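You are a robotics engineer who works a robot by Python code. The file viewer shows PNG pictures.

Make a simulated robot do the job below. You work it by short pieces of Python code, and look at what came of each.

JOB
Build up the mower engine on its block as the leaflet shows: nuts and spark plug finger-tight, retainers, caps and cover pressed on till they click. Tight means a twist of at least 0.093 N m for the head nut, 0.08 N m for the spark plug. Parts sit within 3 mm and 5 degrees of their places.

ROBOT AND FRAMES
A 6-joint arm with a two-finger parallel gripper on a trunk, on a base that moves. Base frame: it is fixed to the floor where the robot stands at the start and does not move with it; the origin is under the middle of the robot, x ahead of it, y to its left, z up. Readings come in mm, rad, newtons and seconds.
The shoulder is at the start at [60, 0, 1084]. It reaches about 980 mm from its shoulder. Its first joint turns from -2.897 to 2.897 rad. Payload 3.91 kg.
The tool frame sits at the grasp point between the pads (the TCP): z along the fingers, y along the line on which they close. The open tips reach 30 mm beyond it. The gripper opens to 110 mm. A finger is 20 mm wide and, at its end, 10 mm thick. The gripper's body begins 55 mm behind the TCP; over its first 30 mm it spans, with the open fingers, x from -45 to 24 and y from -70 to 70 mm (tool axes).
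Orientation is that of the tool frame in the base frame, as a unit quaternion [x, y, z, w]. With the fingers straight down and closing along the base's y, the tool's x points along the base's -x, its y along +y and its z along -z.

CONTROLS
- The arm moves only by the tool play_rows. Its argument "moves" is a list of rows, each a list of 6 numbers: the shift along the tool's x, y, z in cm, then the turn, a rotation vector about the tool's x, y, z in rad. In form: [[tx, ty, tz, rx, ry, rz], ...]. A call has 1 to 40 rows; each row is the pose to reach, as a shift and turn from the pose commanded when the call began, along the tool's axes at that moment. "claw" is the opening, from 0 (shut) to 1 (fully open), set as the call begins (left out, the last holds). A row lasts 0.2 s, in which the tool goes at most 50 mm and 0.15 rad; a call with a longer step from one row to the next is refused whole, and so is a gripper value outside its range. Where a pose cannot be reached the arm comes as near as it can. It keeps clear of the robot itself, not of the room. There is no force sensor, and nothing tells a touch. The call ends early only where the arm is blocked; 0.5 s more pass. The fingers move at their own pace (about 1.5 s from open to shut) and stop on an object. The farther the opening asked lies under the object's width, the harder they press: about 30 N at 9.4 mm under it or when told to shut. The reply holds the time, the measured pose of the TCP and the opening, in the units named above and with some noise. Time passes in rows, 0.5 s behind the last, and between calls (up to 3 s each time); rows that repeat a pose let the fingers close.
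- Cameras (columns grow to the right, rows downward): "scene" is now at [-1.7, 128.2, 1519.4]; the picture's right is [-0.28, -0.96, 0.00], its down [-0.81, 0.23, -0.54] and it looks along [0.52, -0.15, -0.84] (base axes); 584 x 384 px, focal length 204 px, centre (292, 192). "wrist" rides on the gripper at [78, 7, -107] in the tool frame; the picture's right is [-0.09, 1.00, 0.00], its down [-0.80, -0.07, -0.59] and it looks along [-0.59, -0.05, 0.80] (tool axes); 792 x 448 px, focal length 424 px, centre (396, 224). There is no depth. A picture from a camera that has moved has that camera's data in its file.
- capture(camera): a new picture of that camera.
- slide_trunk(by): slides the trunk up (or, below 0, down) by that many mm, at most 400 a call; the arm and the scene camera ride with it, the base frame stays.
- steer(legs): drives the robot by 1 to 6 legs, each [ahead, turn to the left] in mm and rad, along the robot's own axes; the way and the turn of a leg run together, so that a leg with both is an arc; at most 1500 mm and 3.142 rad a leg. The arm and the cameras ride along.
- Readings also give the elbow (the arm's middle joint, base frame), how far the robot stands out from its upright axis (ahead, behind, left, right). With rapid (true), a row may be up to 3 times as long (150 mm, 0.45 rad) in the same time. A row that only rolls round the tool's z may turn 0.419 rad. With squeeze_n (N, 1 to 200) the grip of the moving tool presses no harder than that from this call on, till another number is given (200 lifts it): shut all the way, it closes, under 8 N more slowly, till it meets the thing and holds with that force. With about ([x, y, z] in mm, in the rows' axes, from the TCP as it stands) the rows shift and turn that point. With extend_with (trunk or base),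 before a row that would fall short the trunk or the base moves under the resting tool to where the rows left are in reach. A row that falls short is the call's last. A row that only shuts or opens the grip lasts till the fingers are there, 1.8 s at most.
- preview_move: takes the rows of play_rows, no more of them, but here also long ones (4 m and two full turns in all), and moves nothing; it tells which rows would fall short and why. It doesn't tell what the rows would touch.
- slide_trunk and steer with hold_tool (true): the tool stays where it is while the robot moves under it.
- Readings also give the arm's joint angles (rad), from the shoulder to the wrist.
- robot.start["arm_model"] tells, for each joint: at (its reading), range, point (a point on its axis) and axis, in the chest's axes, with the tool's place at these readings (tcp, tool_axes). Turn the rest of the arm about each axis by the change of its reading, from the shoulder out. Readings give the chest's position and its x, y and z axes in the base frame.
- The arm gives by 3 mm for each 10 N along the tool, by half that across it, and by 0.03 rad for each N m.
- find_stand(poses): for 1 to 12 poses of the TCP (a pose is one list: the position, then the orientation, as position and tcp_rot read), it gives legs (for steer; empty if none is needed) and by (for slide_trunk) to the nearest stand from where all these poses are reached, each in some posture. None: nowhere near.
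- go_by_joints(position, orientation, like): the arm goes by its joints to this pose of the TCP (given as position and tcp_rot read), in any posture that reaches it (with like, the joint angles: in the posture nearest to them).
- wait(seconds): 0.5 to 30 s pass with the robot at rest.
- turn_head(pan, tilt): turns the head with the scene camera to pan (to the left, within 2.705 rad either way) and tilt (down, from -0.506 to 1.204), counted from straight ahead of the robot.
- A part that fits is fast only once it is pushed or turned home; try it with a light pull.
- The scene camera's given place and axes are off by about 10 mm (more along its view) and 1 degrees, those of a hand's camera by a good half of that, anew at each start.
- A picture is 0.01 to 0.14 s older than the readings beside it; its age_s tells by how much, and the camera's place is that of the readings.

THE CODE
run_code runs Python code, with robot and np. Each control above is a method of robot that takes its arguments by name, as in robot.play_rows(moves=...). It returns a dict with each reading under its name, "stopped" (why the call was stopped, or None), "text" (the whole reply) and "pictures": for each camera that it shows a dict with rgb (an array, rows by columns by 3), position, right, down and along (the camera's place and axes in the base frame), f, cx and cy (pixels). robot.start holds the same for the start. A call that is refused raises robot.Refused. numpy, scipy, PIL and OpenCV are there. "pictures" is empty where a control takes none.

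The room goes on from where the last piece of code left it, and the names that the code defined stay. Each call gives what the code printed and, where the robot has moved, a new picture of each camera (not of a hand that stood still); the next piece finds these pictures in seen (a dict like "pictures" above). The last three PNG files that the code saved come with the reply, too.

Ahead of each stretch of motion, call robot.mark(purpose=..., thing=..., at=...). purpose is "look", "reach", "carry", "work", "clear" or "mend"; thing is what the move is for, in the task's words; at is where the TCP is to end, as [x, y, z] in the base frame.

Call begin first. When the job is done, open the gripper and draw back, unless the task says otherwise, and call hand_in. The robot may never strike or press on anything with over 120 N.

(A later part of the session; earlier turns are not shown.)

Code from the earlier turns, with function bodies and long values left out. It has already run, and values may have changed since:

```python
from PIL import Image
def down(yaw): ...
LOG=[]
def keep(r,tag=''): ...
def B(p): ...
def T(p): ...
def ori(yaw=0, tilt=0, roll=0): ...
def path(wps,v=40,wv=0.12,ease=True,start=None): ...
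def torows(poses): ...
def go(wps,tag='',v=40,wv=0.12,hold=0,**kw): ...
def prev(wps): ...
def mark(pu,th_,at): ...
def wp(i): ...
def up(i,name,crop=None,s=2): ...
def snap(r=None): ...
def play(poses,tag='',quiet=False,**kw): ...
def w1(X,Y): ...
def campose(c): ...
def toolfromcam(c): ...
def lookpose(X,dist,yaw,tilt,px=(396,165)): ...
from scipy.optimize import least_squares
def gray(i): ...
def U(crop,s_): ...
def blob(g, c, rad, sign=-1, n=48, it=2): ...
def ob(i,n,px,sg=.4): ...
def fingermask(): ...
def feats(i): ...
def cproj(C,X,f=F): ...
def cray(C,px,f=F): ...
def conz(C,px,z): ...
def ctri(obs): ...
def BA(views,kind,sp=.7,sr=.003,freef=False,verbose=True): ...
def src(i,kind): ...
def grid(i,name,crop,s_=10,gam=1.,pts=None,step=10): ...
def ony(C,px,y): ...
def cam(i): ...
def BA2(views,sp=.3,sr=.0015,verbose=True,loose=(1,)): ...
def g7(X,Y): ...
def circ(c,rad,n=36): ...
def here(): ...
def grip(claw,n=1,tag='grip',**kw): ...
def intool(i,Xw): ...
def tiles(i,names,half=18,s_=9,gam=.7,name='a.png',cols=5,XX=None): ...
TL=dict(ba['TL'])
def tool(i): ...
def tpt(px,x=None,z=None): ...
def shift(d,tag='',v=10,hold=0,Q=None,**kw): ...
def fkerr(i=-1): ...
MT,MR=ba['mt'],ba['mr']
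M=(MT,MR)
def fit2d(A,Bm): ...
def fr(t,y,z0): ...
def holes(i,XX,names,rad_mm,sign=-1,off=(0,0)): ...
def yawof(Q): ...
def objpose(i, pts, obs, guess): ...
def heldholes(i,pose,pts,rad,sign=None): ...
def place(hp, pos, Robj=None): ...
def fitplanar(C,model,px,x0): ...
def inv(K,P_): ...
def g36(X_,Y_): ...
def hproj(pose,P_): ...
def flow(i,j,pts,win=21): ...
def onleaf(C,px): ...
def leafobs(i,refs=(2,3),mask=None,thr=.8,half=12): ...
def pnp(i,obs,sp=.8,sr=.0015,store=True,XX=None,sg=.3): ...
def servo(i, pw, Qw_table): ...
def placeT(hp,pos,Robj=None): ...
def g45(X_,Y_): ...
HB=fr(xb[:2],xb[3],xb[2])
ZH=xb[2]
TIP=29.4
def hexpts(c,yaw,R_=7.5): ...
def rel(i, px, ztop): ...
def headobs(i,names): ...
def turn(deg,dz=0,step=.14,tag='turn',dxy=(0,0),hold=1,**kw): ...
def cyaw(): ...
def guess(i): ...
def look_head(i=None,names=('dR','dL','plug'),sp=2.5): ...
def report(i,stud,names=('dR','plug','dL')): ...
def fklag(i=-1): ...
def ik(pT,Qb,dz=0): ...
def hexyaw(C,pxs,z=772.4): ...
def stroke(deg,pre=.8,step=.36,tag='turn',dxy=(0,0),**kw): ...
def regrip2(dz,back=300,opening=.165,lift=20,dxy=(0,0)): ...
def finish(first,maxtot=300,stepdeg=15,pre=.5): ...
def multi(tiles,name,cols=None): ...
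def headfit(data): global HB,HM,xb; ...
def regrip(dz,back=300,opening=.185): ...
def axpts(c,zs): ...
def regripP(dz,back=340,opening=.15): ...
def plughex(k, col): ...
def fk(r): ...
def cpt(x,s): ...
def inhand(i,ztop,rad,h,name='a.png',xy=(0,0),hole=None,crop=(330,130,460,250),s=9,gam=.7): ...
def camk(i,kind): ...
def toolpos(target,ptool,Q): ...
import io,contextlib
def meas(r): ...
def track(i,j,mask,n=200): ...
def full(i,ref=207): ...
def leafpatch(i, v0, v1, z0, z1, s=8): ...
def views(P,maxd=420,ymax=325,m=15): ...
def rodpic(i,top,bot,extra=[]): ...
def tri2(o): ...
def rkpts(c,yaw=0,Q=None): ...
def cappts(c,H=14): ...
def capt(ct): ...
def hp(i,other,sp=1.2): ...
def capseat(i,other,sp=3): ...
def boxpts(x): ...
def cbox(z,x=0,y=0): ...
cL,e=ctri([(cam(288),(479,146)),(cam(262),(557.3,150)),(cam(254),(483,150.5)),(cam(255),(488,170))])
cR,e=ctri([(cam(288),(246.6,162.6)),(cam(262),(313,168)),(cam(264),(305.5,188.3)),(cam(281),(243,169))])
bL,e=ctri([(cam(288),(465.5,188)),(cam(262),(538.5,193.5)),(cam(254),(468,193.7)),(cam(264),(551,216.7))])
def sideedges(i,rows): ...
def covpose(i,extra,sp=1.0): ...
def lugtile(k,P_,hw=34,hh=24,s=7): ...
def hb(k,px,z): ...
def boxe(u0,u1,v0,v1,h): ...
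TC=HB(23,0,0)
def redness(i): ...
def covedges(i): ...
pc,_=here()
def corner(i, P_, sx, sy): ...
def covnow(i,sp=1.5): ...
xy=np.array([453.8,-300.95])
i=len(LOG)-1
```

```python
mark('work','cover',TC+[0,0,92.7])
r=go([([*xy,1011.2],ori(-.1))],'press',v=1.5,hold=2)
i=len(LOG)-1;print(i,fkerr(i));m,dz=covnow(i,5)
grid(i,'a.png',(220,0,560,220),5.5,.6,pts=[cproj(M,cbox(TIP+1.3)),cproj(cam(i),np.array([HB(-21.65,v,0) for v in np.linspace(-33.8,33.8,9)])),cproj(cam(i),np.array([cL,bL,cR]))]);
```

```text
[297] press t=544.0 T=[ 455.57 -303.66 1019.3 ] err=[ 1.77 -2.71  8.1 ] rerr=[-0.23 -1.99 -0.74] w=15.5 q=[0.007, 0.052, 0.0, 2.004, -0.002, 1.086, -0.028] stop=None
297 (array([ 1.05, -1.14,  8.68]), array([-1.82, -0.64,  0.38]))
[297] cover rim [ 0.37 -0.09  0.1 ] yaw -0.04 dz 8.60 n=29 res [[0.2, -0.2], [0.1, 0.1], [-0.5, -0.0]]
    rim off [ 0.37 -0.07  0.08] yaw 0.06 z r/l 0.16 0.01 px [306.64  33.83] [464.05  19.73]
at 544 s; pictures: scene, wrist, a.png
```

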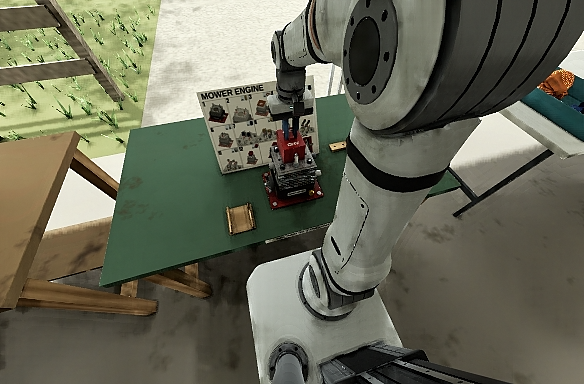

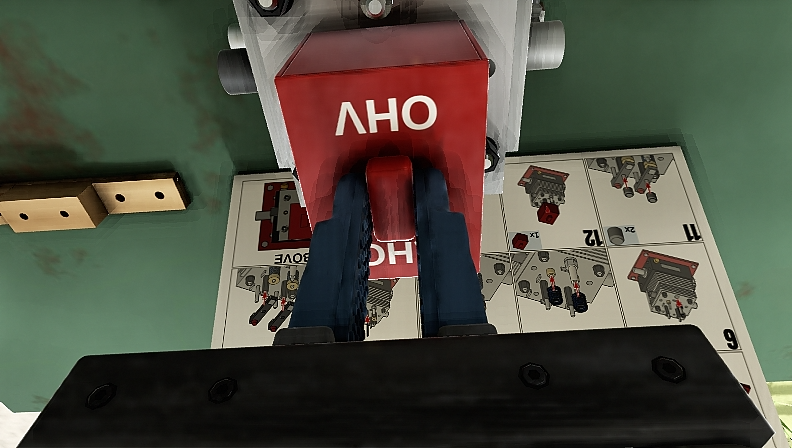

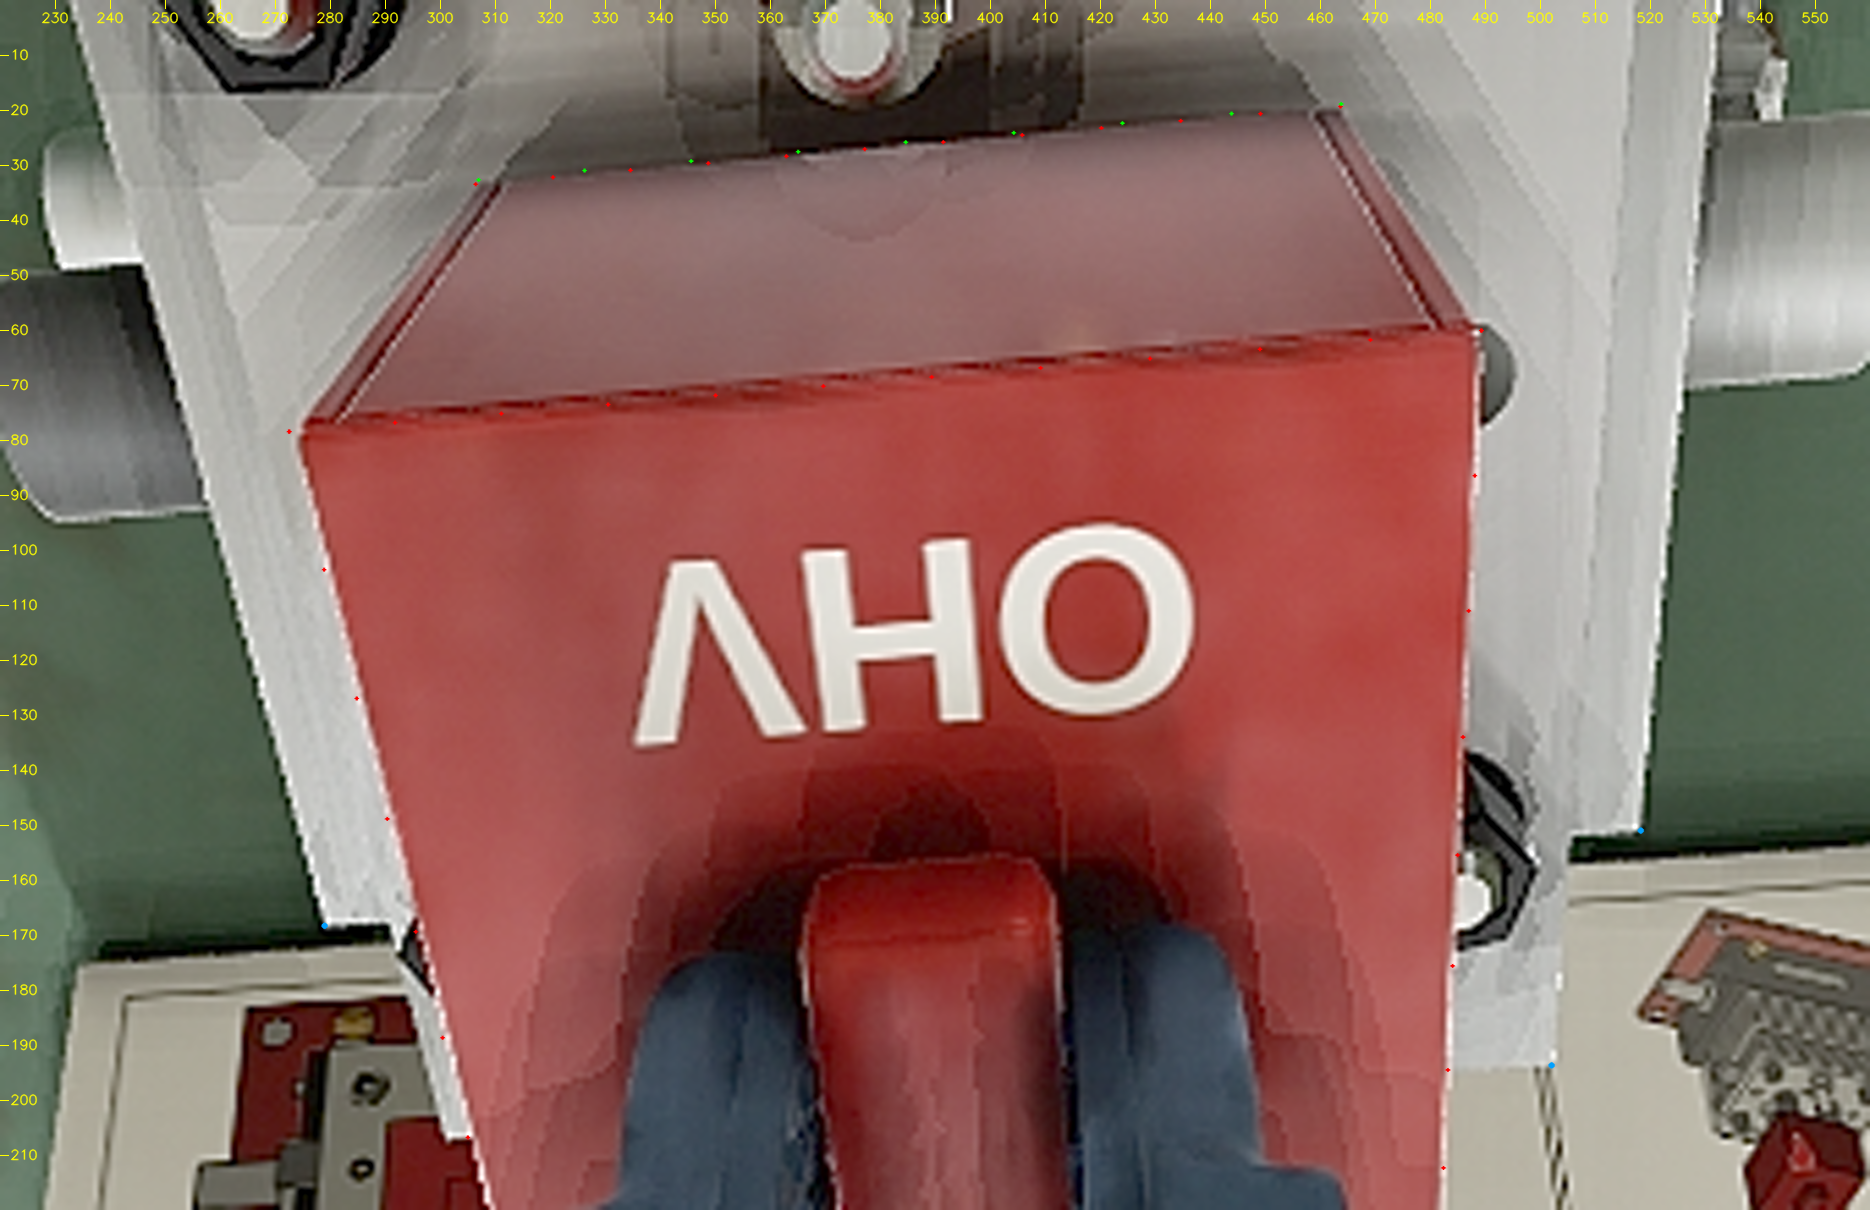

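```python
zt=TL[297][0][2]
r=go([([*xy,zt-1.2],ori(-.1))],'ease',v=1.3,quiet=True)
i=len(LOG)-1;covnow(i,3)
r=grip(0,n=3,squeeze_n=2,quiet=True)
r=go([([*xy,zt+2.0],ori(-.1))],'light pull',v=.8)
i=len(LOG)-1;print(fkerr(i));covnow(i,3)
# cover lettering against the head, pressed and pulled
mk=np.zeros((448,792),np.uint8);mk[90:140,330:442]=255
for k in (i-2,i):
    a,b=track(297,k,mk);A=np.array([conz(cam(297),x,ZH+61.3) for x in a]);B2=np.array([conz(cam(k),x,ZH+61.3) for x in b]);print(k,len(a),'px',np.median(b-a,0),'world',np.median(B2-A,0))
```

```text
[298] cover rim [ 0.33 -0.12  0.1 ] yaw -0.06 dz 1.20 n=29 res [[-0.0, -0.1], [0.2, 0.1], [-0.3, -0.0]]
    rim off [ 0.32 -0.07  0.07] yaw 0.03 z r/l 0.15 -0.0 px [306.58  33.81] [464.2   19.75]
[300] light pull t=548.2 T=[ 454.53 -301.47 1021.2 ] err=[ 0.73 -0.52 -0.6 ] rerr=[-1.76  2.21  1.24] w=15.9 q=[0.005, 0.049, 0.0, 2.002, -0.002, 1.094, -0.028] stop=None
(array([ 0.02, -0.31, -0.54]), array([-1.7 ,  3.47,  2.37]))
[300] cover rim [-0.2  -0.17  1.9 ] yaw 0.00 dz -0.20 n=29 res [[-0.1, 0.1], [0.2, 0.4], [-0.3, 0.4]]
    rim off [-0.38  0.02  2.02] yaw 0.03 z r/l 2.08 1.97 px [307.51  33.18] [464.    19.38]
298 18 px [ 0.01 -0.  ] world [-0.06 -0.02  0.  ]
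300 18 px [ 0.14 -2.07] world [-0.36 -0.13  0.  ]
at 548 s; pictures: scene, wrist
```

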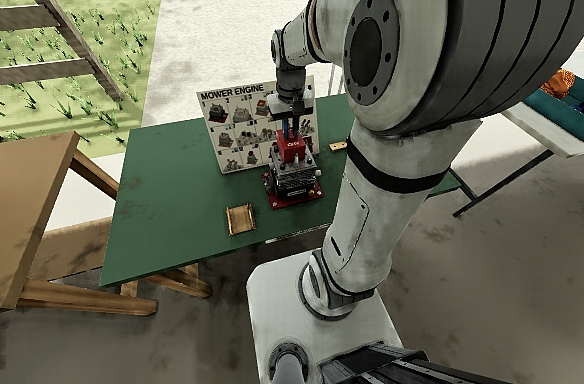

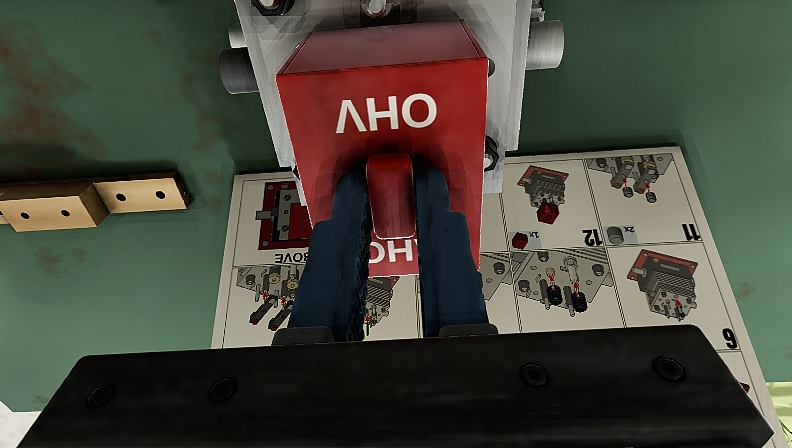

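```python
r=grip(0,n=3,squeeze_n=4)
i=len(LOG)-1;covnow(i,3)
r=go([([*xy,zt+3.3],ori(-.1))],'light pull',v=.45)
i=len(LOG)-1;print(fkerr(i));covnow(i,3)
for k in (300,i-1,i):
    a,b=track(297,k,mk);A=np.array([conz(cam(297),x,ZH+61.3) for x in a]);B2=np.array([conz(cam(k),x,ZH+61.3) for x in b]);print(k,len(a),'px',np.median(b-a,0),'world',np.median(B2-A,0))
```

```text
[301] grip t=548.9 T=[ 454.53 -301.47 1021.2 ] err=[ 0.73 -0.52 -0.6 ] rerr=[-1.76  2.21 -0.74] w=15.8 q=[0.005, 0.049, 0.0, 2.0, -0.002, 1.093, -0.028] stop=None
[301] cover rim [ 0.12 -0.13  1.78] yaw 0.07 dz -0.32 n=29 res [[-0.0, -0.2], [-0.1, -0.2], [0.5, -0.0]]
    rim off [-0.08  0.05  1.81] yaw 0.07 z r/l 1.88 1.75 px [307.59  33.09] [464.06  19.39]
[302] light pull t=550.0 T=[ 455.45 -301.48 1021.8 ] err=[ 1.65 -0.53 -1.3 ] rerr=[-1.76  2.21 -0.74] w=15.9 q=[0.005, 0.047, 0.0, 1.998, -0.002, 1.096, -0.028] stop=None
(array([ 0.86, -0.33,  0.31]), array([-1.81, -0.43,  2.37]))
[302] cover rim [ 0.36 -0.24  2.56] yaw 0.03 dz -0.84 n=29 res [[0.0, -0.1], [-0.1, -0.3], [-0.2, -0.2]]
    rim off [-0.05 -0.09  2.57] yaw -0.03 z r/l 2.64 2.51 px [307.19  32.53] [464.07  18.94]
300 18 px [ 0.14 -2.07] world [-0.36 -0.13  0.  ]
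301 18 px [ 0.13 -2.08] world [-0.24 -0.1   0.  ]
302 18 px [ 0.1  -3.56] world [-0.22 -0.18  0.  ]
at 550 s; pictures: scene, wrist
```

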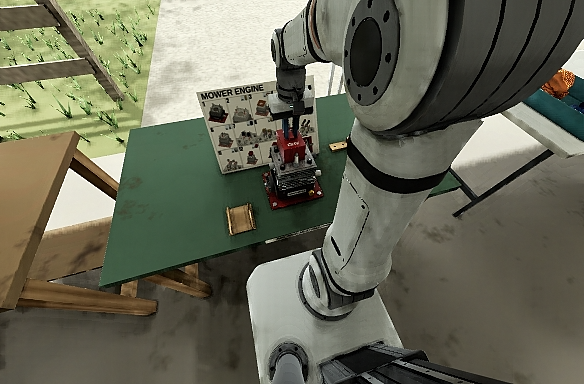

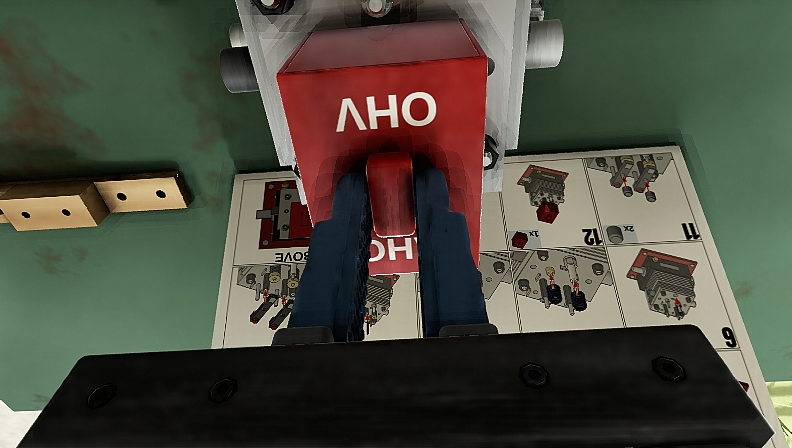

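```python
for k in list(range(24,48))+list(range(288,303)):
    print(k,LOG[k][0],LOG[k][1]['width'],'fk z',round(fkerr(k)[0][2],2),'tcp z err',round((meas(LOG[k][1])[0]-LOG[k][1]['cmd'][0])[2],1) if 'cmd' in LOG[k][1] else '')
```

```text
24 up 21.6 fk z 0.37 tcp z err 1.1
25 gasket look 109.9 fk z 0.0 tcp z err 1.3
26 gasket pre 57.6 fk z -0.92 tcp z err -0.9
27 gasket down 57.6 fk z -1.22 tcp z err -1.3
28 grip 41.1 fk z -0.91 tcp z err -0.2
29 lift 41.1 fk z 0.46 tcp z err 0.1
30 gasket over 41.1 fk z 0.15 tcp z err 0.2
31 gasket on 41.1 fk z -0.09 tcp z err -0.3
32 gasket down 41.1 fk z 4.12 tcp z err 4.3
33 release 53.0 fk z 0.05 tcp z err 0.2
34 up 53.0 fk z 0.03 tcp z err 0.1
35 head look 109.4 fk z -1.44 tcp z err -2.2
36 head side 109.4 fk z -0.62 tcp z err 0.5
37 head pre 66.3 fk z -1.8 tcp z err -0.2
38 head down 66.3 fk z -1.1 tcp z err 0.1
39 grip 48.7 fk z -0.29 tcp z err 0.1
40 lift 48.7 fk z 0.12 tcp z err -1.0
41 head over 48.7 fk z 0.52 tcp z err -0.4
42 head on 48.7 fk z 1.06 tcp z err 0.7
43 head down 48.7 fk z 2.27 tcp z err 1.6
44 release 54.9 fk z 1.24 tcp z err 0.2
45 up 54.9 fk z 0.39 tcp z err -0.8
46 nutD pre 27.8 fk z 0.37 tcp z err -0.1
47 nutD down 27.8 fk z 0.67 tcp z err -0.9
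288 rise 21.6 fk z 1.08 tcp z err 0.3
289 pre cover 31.4 fk z 0.4 tcp z err -1.7
290 down cover 31.4 fk z 0.59 tcp z err 0.3
291 grip 15.5 fk z 0.54 tcp z err 0.3
292 cover above 15.5 fk z 0.53 tcp z err -1.3
293 cover lower 15.5 fk z 0.44 tcp z err -0.5
294 cover down 15.5 fk z 7.25 tcp z err 6.4
295 cover recentre 15.5 fk z 0.27 tcp z err -1.3
296 cover try 15.5 fk z 1.01 tcp z err -0.2
297 press 15.5 fk z 8.68 tcp z err 8.1
298 ease 15.5 fk z 1.72 tcp z err 0.7
299 grip 15.8 fk z 1.72 tcp z err 0.7
300 light pull 15.9 fk z -0.54 tcp z err -0.6
301 grip 15.8 fk z 0.15 tcp z err -0.6
302 light pull 15.9 fk z 0.31 tcp z err -1.3
at 550 s; pictures: none, as the robot has not moved
```

```python
def relpose(ref,k):
    obs=[]
    m=np.zeros((448,792),np.uint8);m[165:315,515:690]=255;m[185:335,225:290]=255
    a,b=track(ref,k,m,300);obs+=[(P_,q,.25) for P_,q in zip(onleaf(cam(ref),a),b)]
    m[:]=0;m[170:235,10:190]=255
    a,b=track(ref,k,m,30);obs+=[(conz(cam(ref),x,780),q,.3) for x,q in zip(a,b)]
    for (x0,y0,x1,y1),z in (((262,8,292,19),8),((362,8,392,21),53),((510,143,524,156),-3),((273,160,288,173),-2),((218,40,262,97),-15),((525,15,568,72),-15),((493,140,503,175),8),((492,62,499,76),0)):
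        m[:]=0;m[y0:y1,x0:x1]=255
        try: a,b=track(ref,k,m,4)
        except Exception: continue
        obs+=[(conz(cam(ref),x,ZH+z),q,.12) for x,q in zip(a,b)]
    with contextlib.redirect_stdout(io.StringIO()): p,Q=pnp(k,obs,sp=10,sr=.02,store=False)
    return p,Q,len(obs)
m2=np.zeros((448,792),np.uint8);m2[90:140,330:442]=255;m2[248:268,376:412]=255
for k in (295,296,297,299,300,301,302):
    p,Q,n=relpose(298,k);C=(p+Q.apply(MT),Q*MR)
    a,b=track(298,k,m2);A=np.array([conz(cam(298),x,ZH+61.3) for x in a])
    o=least_squares(lambda d:(cproj(C,A+d)-b).ravel(),np.zeros(3),loss='soft_l1',f_scale=.2)
    o2=least_squares(lambda d:(cproj(C,A+[d[0],d[1],0])-b).ravel(),np.zeros(2),loss='soft_l1',f_scale=.2)
    print(k,LOG[k][0],n,'hand',p-TL[298][0],'dz',round(p[2]-T(LOG[k][1]['cmd'][0])[2],2),'cover',o.x,'flat',o2.x)
```

```text
295 cover recentre 149 hand [-1.04 -0.16  5.99] dz -0.51 cover [-1.06 -0.21  5.86] flat [ 1.33 -0.54]
296 cover try 147 hand [-0.11  0.18  3.74] dz 0.34 cover [-0.13  0.14  3.69] flat [ 1.37 -0.07]
297 press 166 hand [-0.01 -0.01 -0.01] dz 8.59 cover [-0.02 -0.01  0.02] flat [-0.01 -0.01]
299 grip 165 hand [ 0.01 -0.   -0.01] dz 1.19 cover [-0.01  0.01  0.01] flat [-0.    0.01]
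300 light pull 148 hand [ 0.2  -0.01  1.48] dz -0.52 cover [-0.01 -0.03  0.02] flat [ 0.   -0.03]
301 grip 152 hand [ 0.18 -0.01  1.46] dz -0.54 cover [-0.04 -0.03  0.02] flat [-0.03 -0.04]
302 light pull 153 hand [0.28 0.02 2.54] dz -0.76 cover [-0.04 -0.01  0.07] flat [-0.01 -0.02]
at 550 s; pictures: none, as the robot has not moved
```

```python
def covstat(k):
    guess(k);p,Q,n=relpose(298,k);C=(p+Q.apply(MT),Q*MR)
    a,b=track(298,k,m2);A=np.array([conz(cam(298),x,ZH+61.3) for x in a])
    o=least_squares(lambda d:(cproj(C,A+d)-b).ravel(),np.zeros(3),loss='soft_l1',f_scale=.2)
    print(k,LOG[k][0],n,'hand',p-TL[298][0],'dz',round(p[2]-T(LOG[k][1]['cmd'][0])[2],2),'cover',o.x,'w',LOG[k][1]['width']);return p
r=go([([*xy,zt-.8],ori(-.1))],'down the knob',v=1.5,quiet=True)
r=grip(0,n=2,squeeze_n=10,quiet=True)
p=covstat(len(LOG)-1)
r=go([([*xy,p[2]+1.4],ori(-.1))],'light pull',v=.45)
p=covstat(len(LOG)-1)
```

```text
304 grip 154 hand [ 0.51 -0.    0.98] dz 1.78 cover [ 0.02 -0.   -0.04] w 15.8
[305] light pull t=553.5 T=[ 455.21 -302.55 1019.6 ] err=[ 1.41 -1.6  -2.58] rerr=[ 0.23  1.99 -0.74] w=15.7 q=[0.007, 0.049, 0.0, 2.002, -0.002, 1.091, -0.028] stop=None
305 light pull 160 hand [ 0.52 -0.01  1.02] dz -1.36 cover [ 0.   -0.01 -0.02] w 15.7
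at 554 s; pictures: scene, wrist
```

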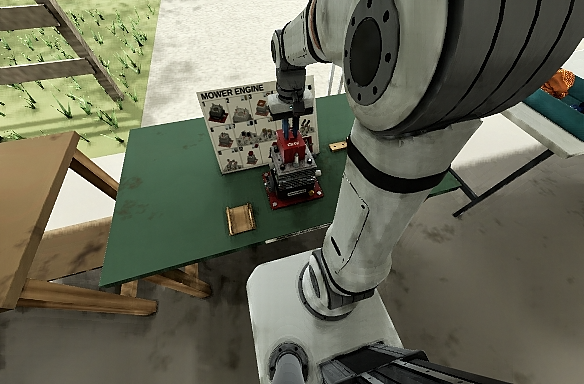

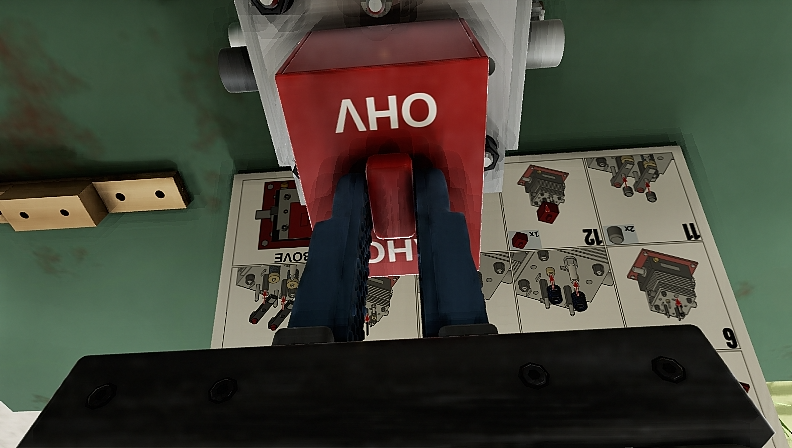

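```python
pc,_=here()
end=np.array([385,-301,1150.])
mark('clear','cover',end)
r=grip(.3,quiet=True)
r=go([([pc[0],pc[1],1055],ori(0)),([425,-301,1115],ori(0)),(end,ori(0))],'draw back',v=28,claw=1.0)
i=len(LOG)-1;guess(i)
Image.fromarray(wp(i)['rgb']).resize((1584,896),Image.LANCZOS).save('a.png')
s=robot.capture(camera='scene')['pictures']['scene']
Image.fromarray(s['rgb']).resize((1752,1152),Image.LANCZOS).save('b.png')
cv_=np.array([HB(23+a*44.65,b*33.8,z) for a in (-1,1) for b in (-1,1) for z in (0,61.3)])
grid(i,'c.png',(290,70,500,290),7,.7,pts=[cproj(cam(i),cv_),cproj(cam(i),np.array([HB(a,b,14.4) for a in (-38,40) for b in (-44,44)]+[HB(-38,0,55)]))]);
```

```text
[307] draw back t=556.2 T=[ 385.32 -302.53 1149.9 ] err=[ 0.32 -1.53 -0.1 ] rerr=[ 1.76 -2.21 -2.49] w=109.6 q=[0.012, -0.192, 0.0, 1.892, 0.0, 1.438, -0.033] stop=None
at 556 s; pictures: scene, wrist, a.png, b.png, c.png
```

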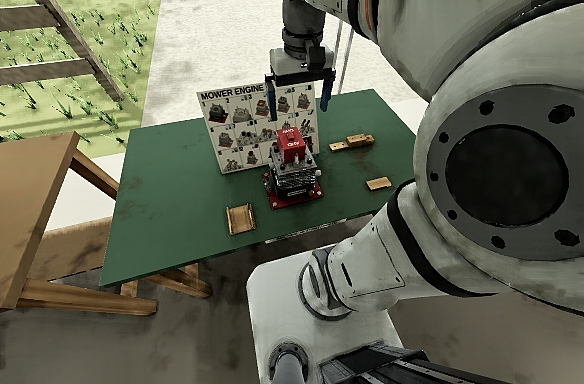

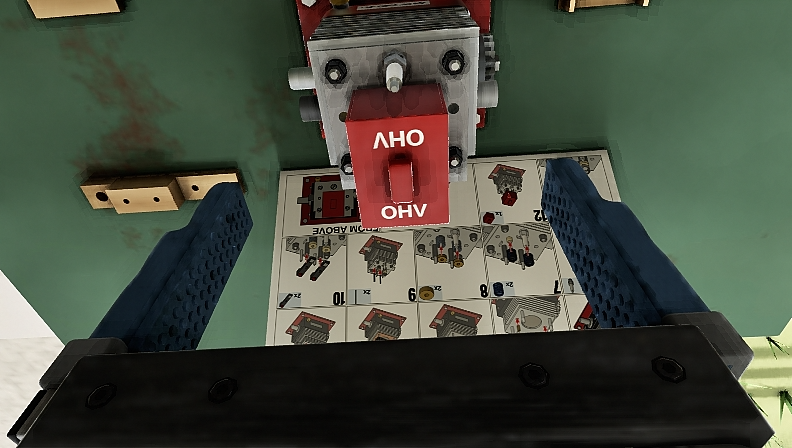

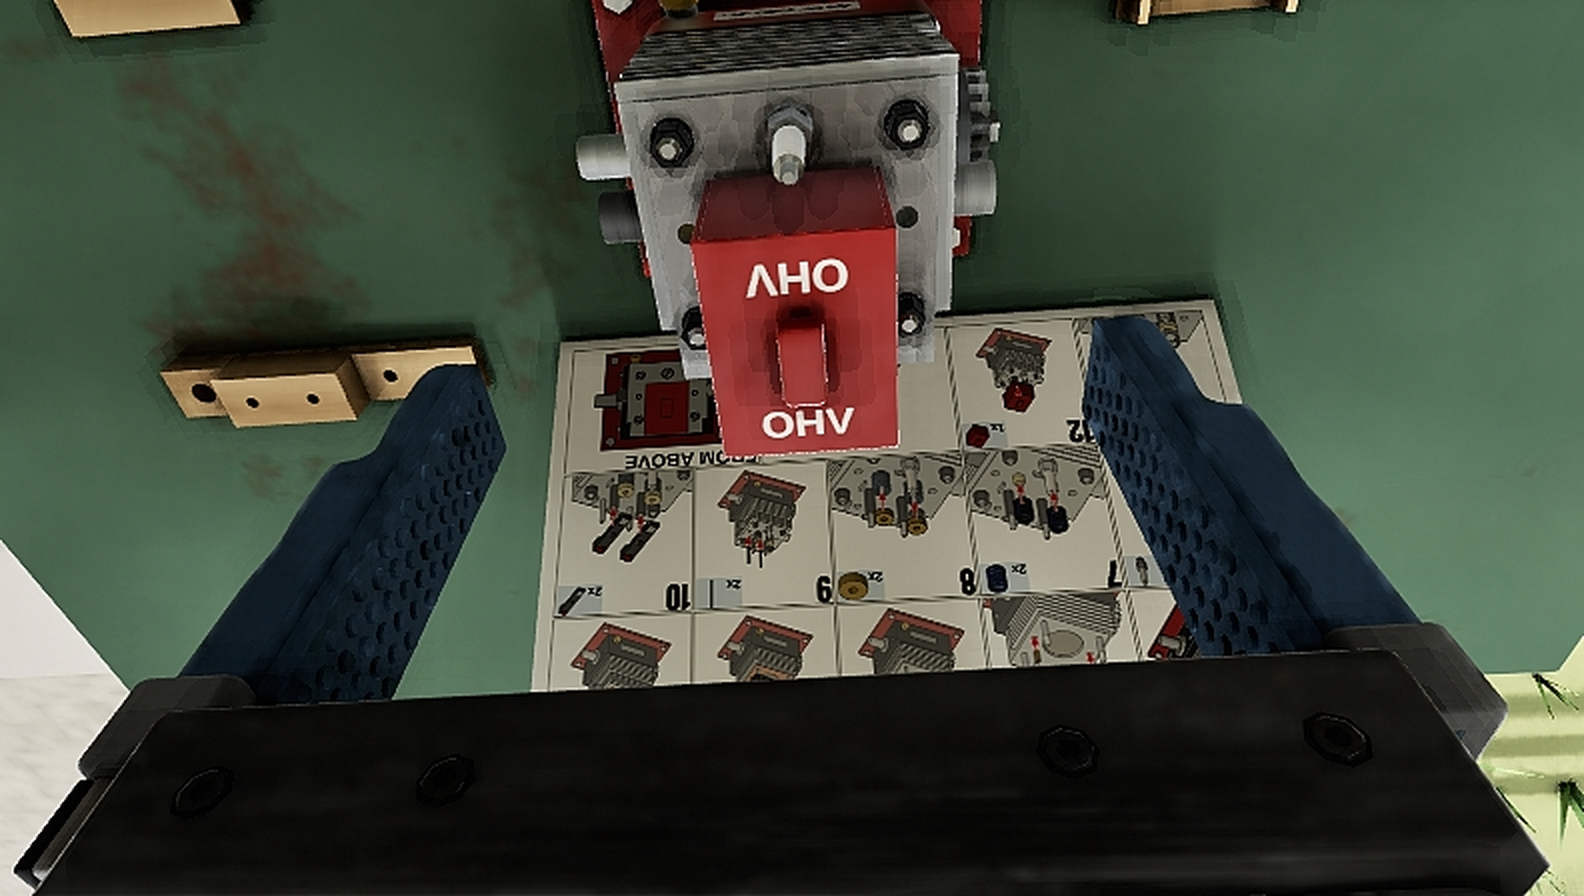

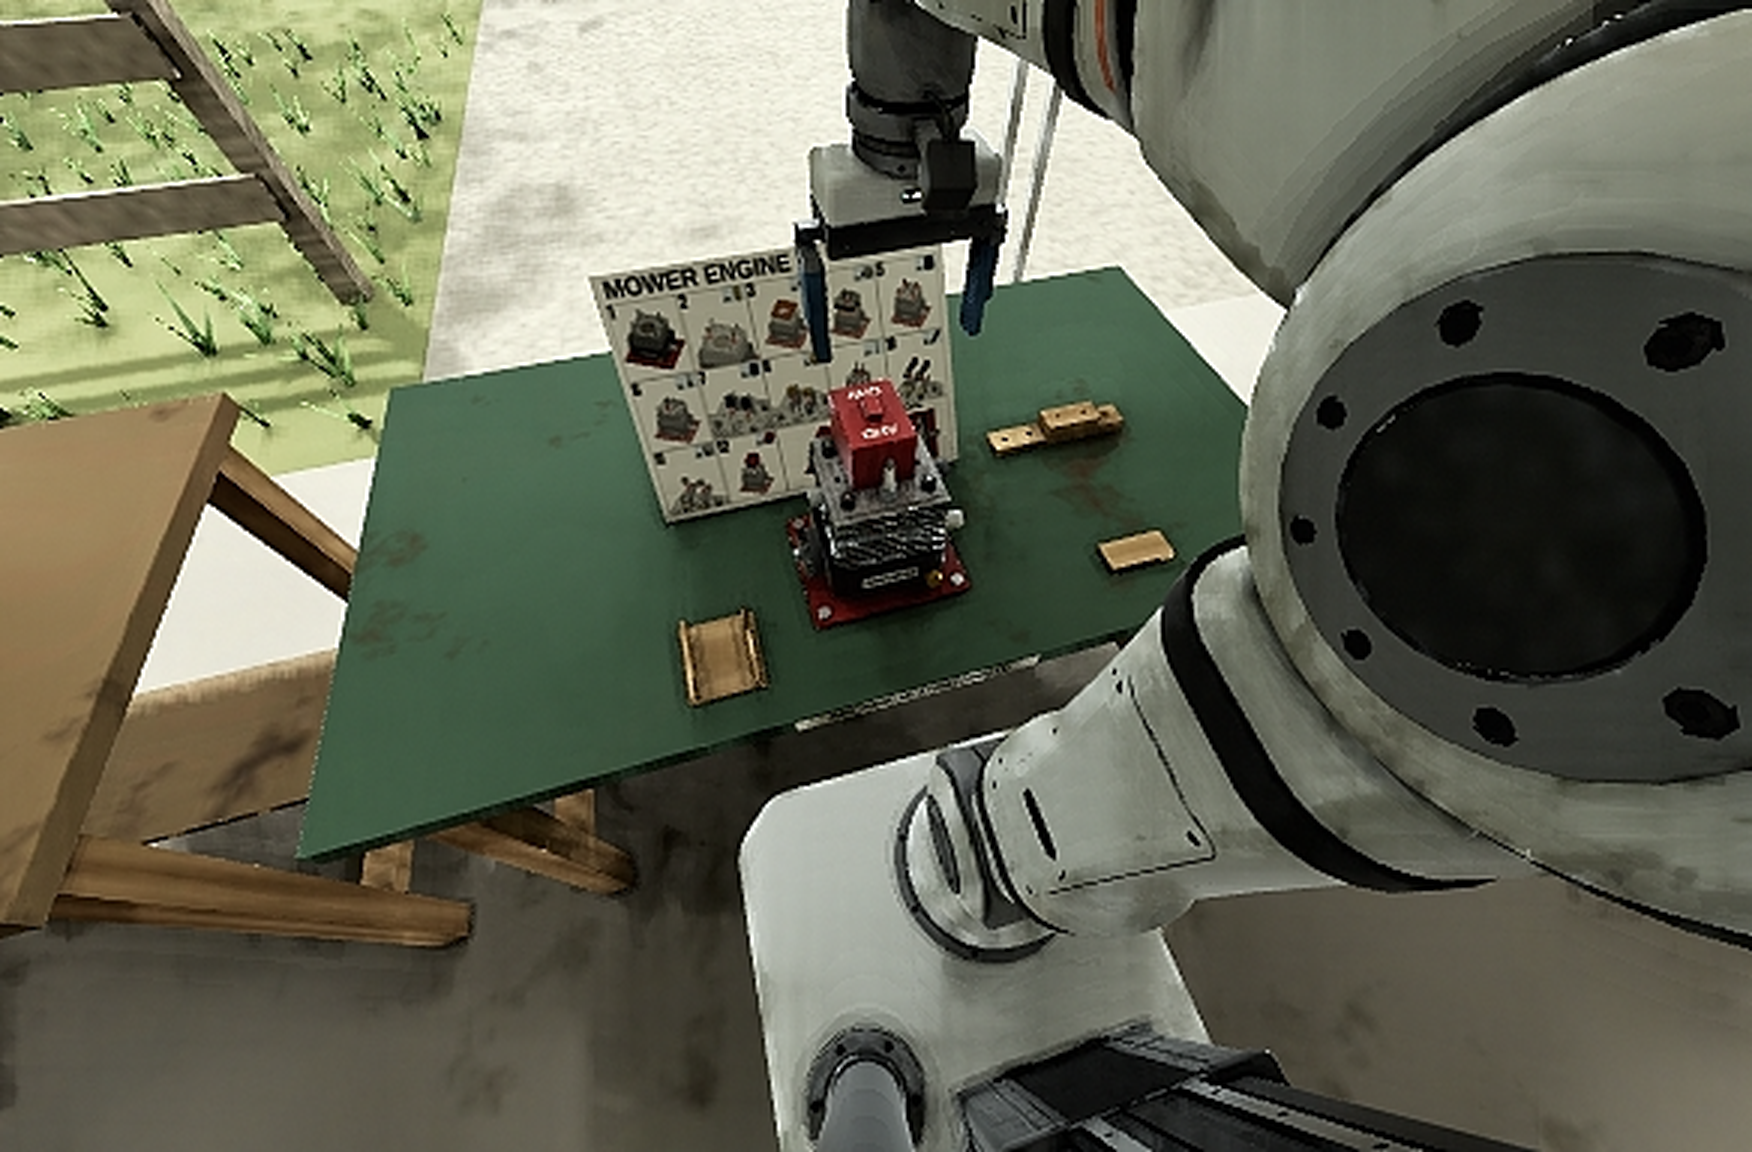

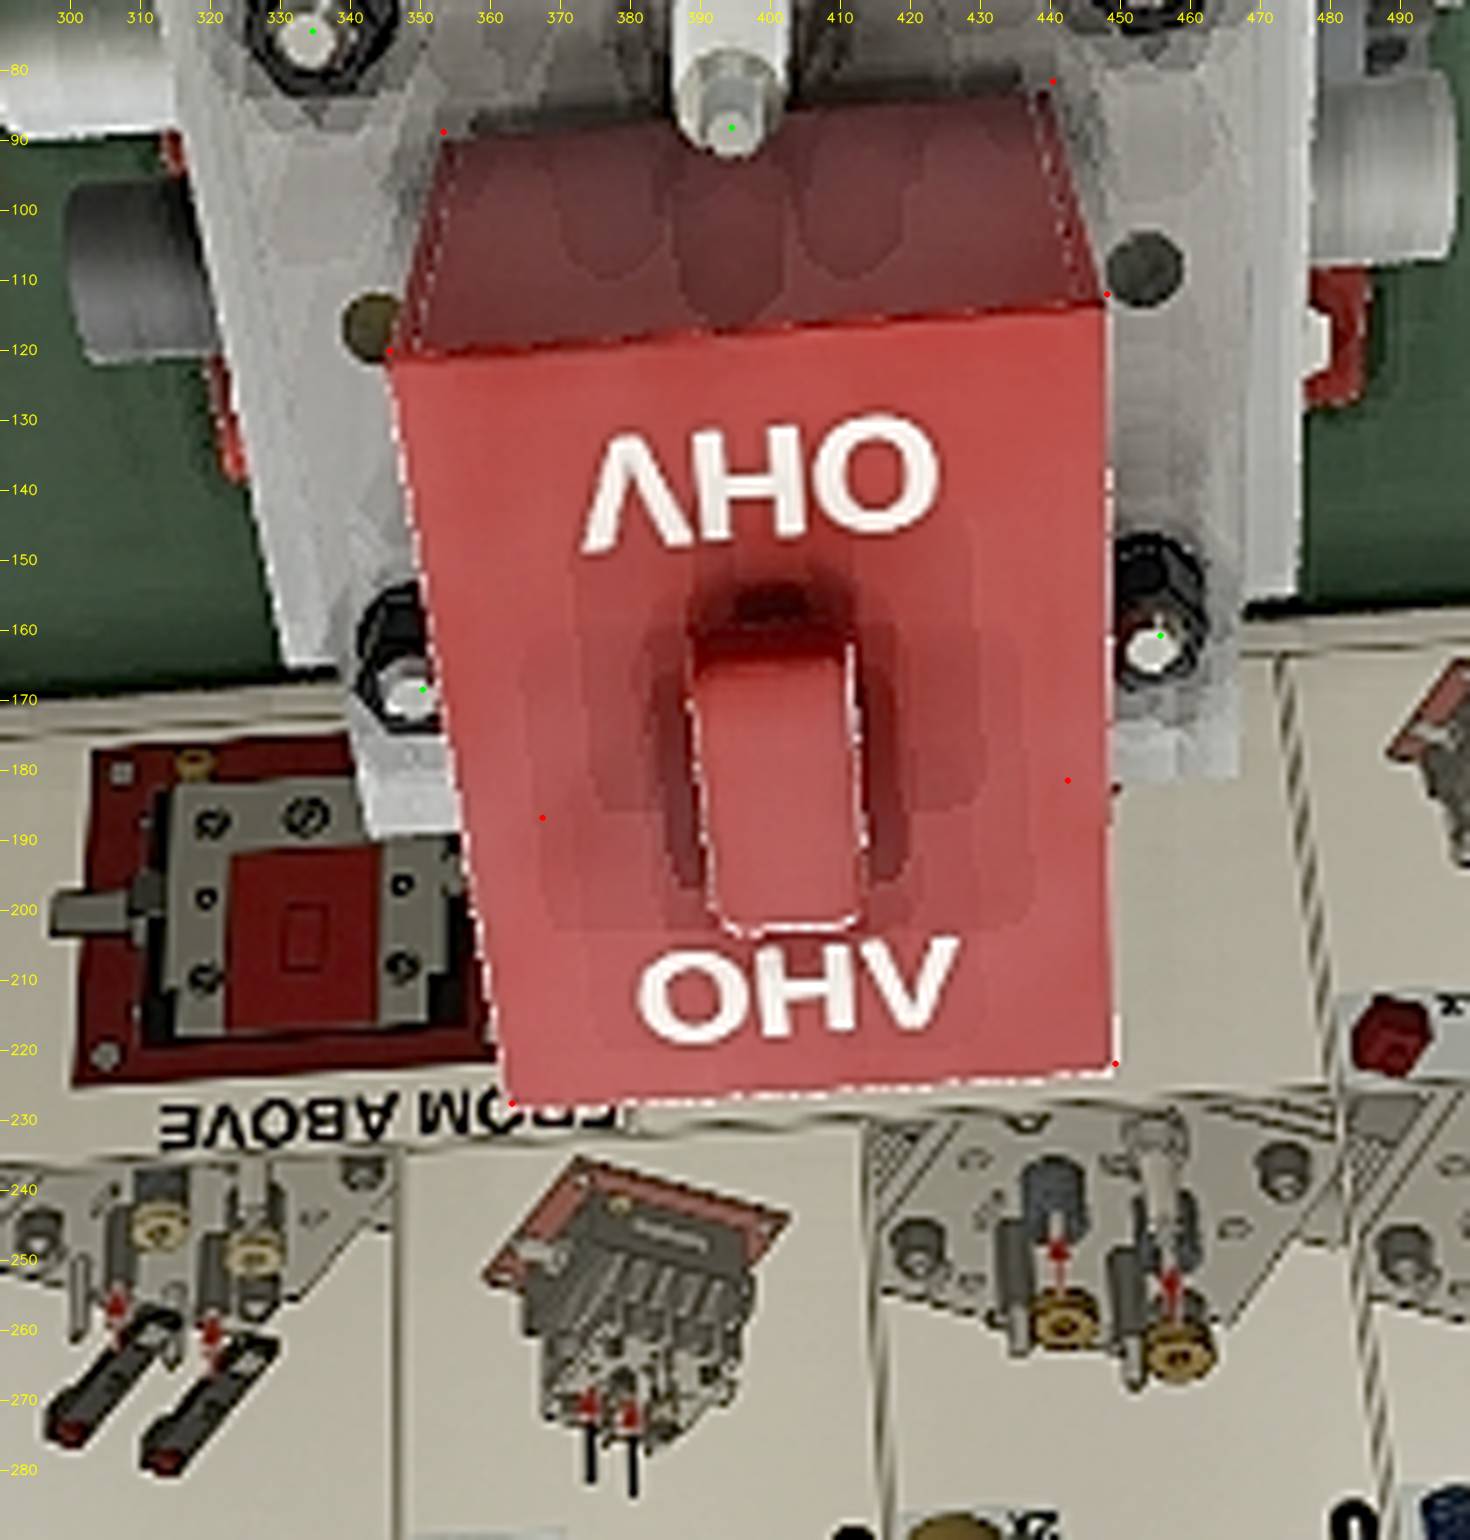

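Request:
hand_in()

```text
Handed in.
```

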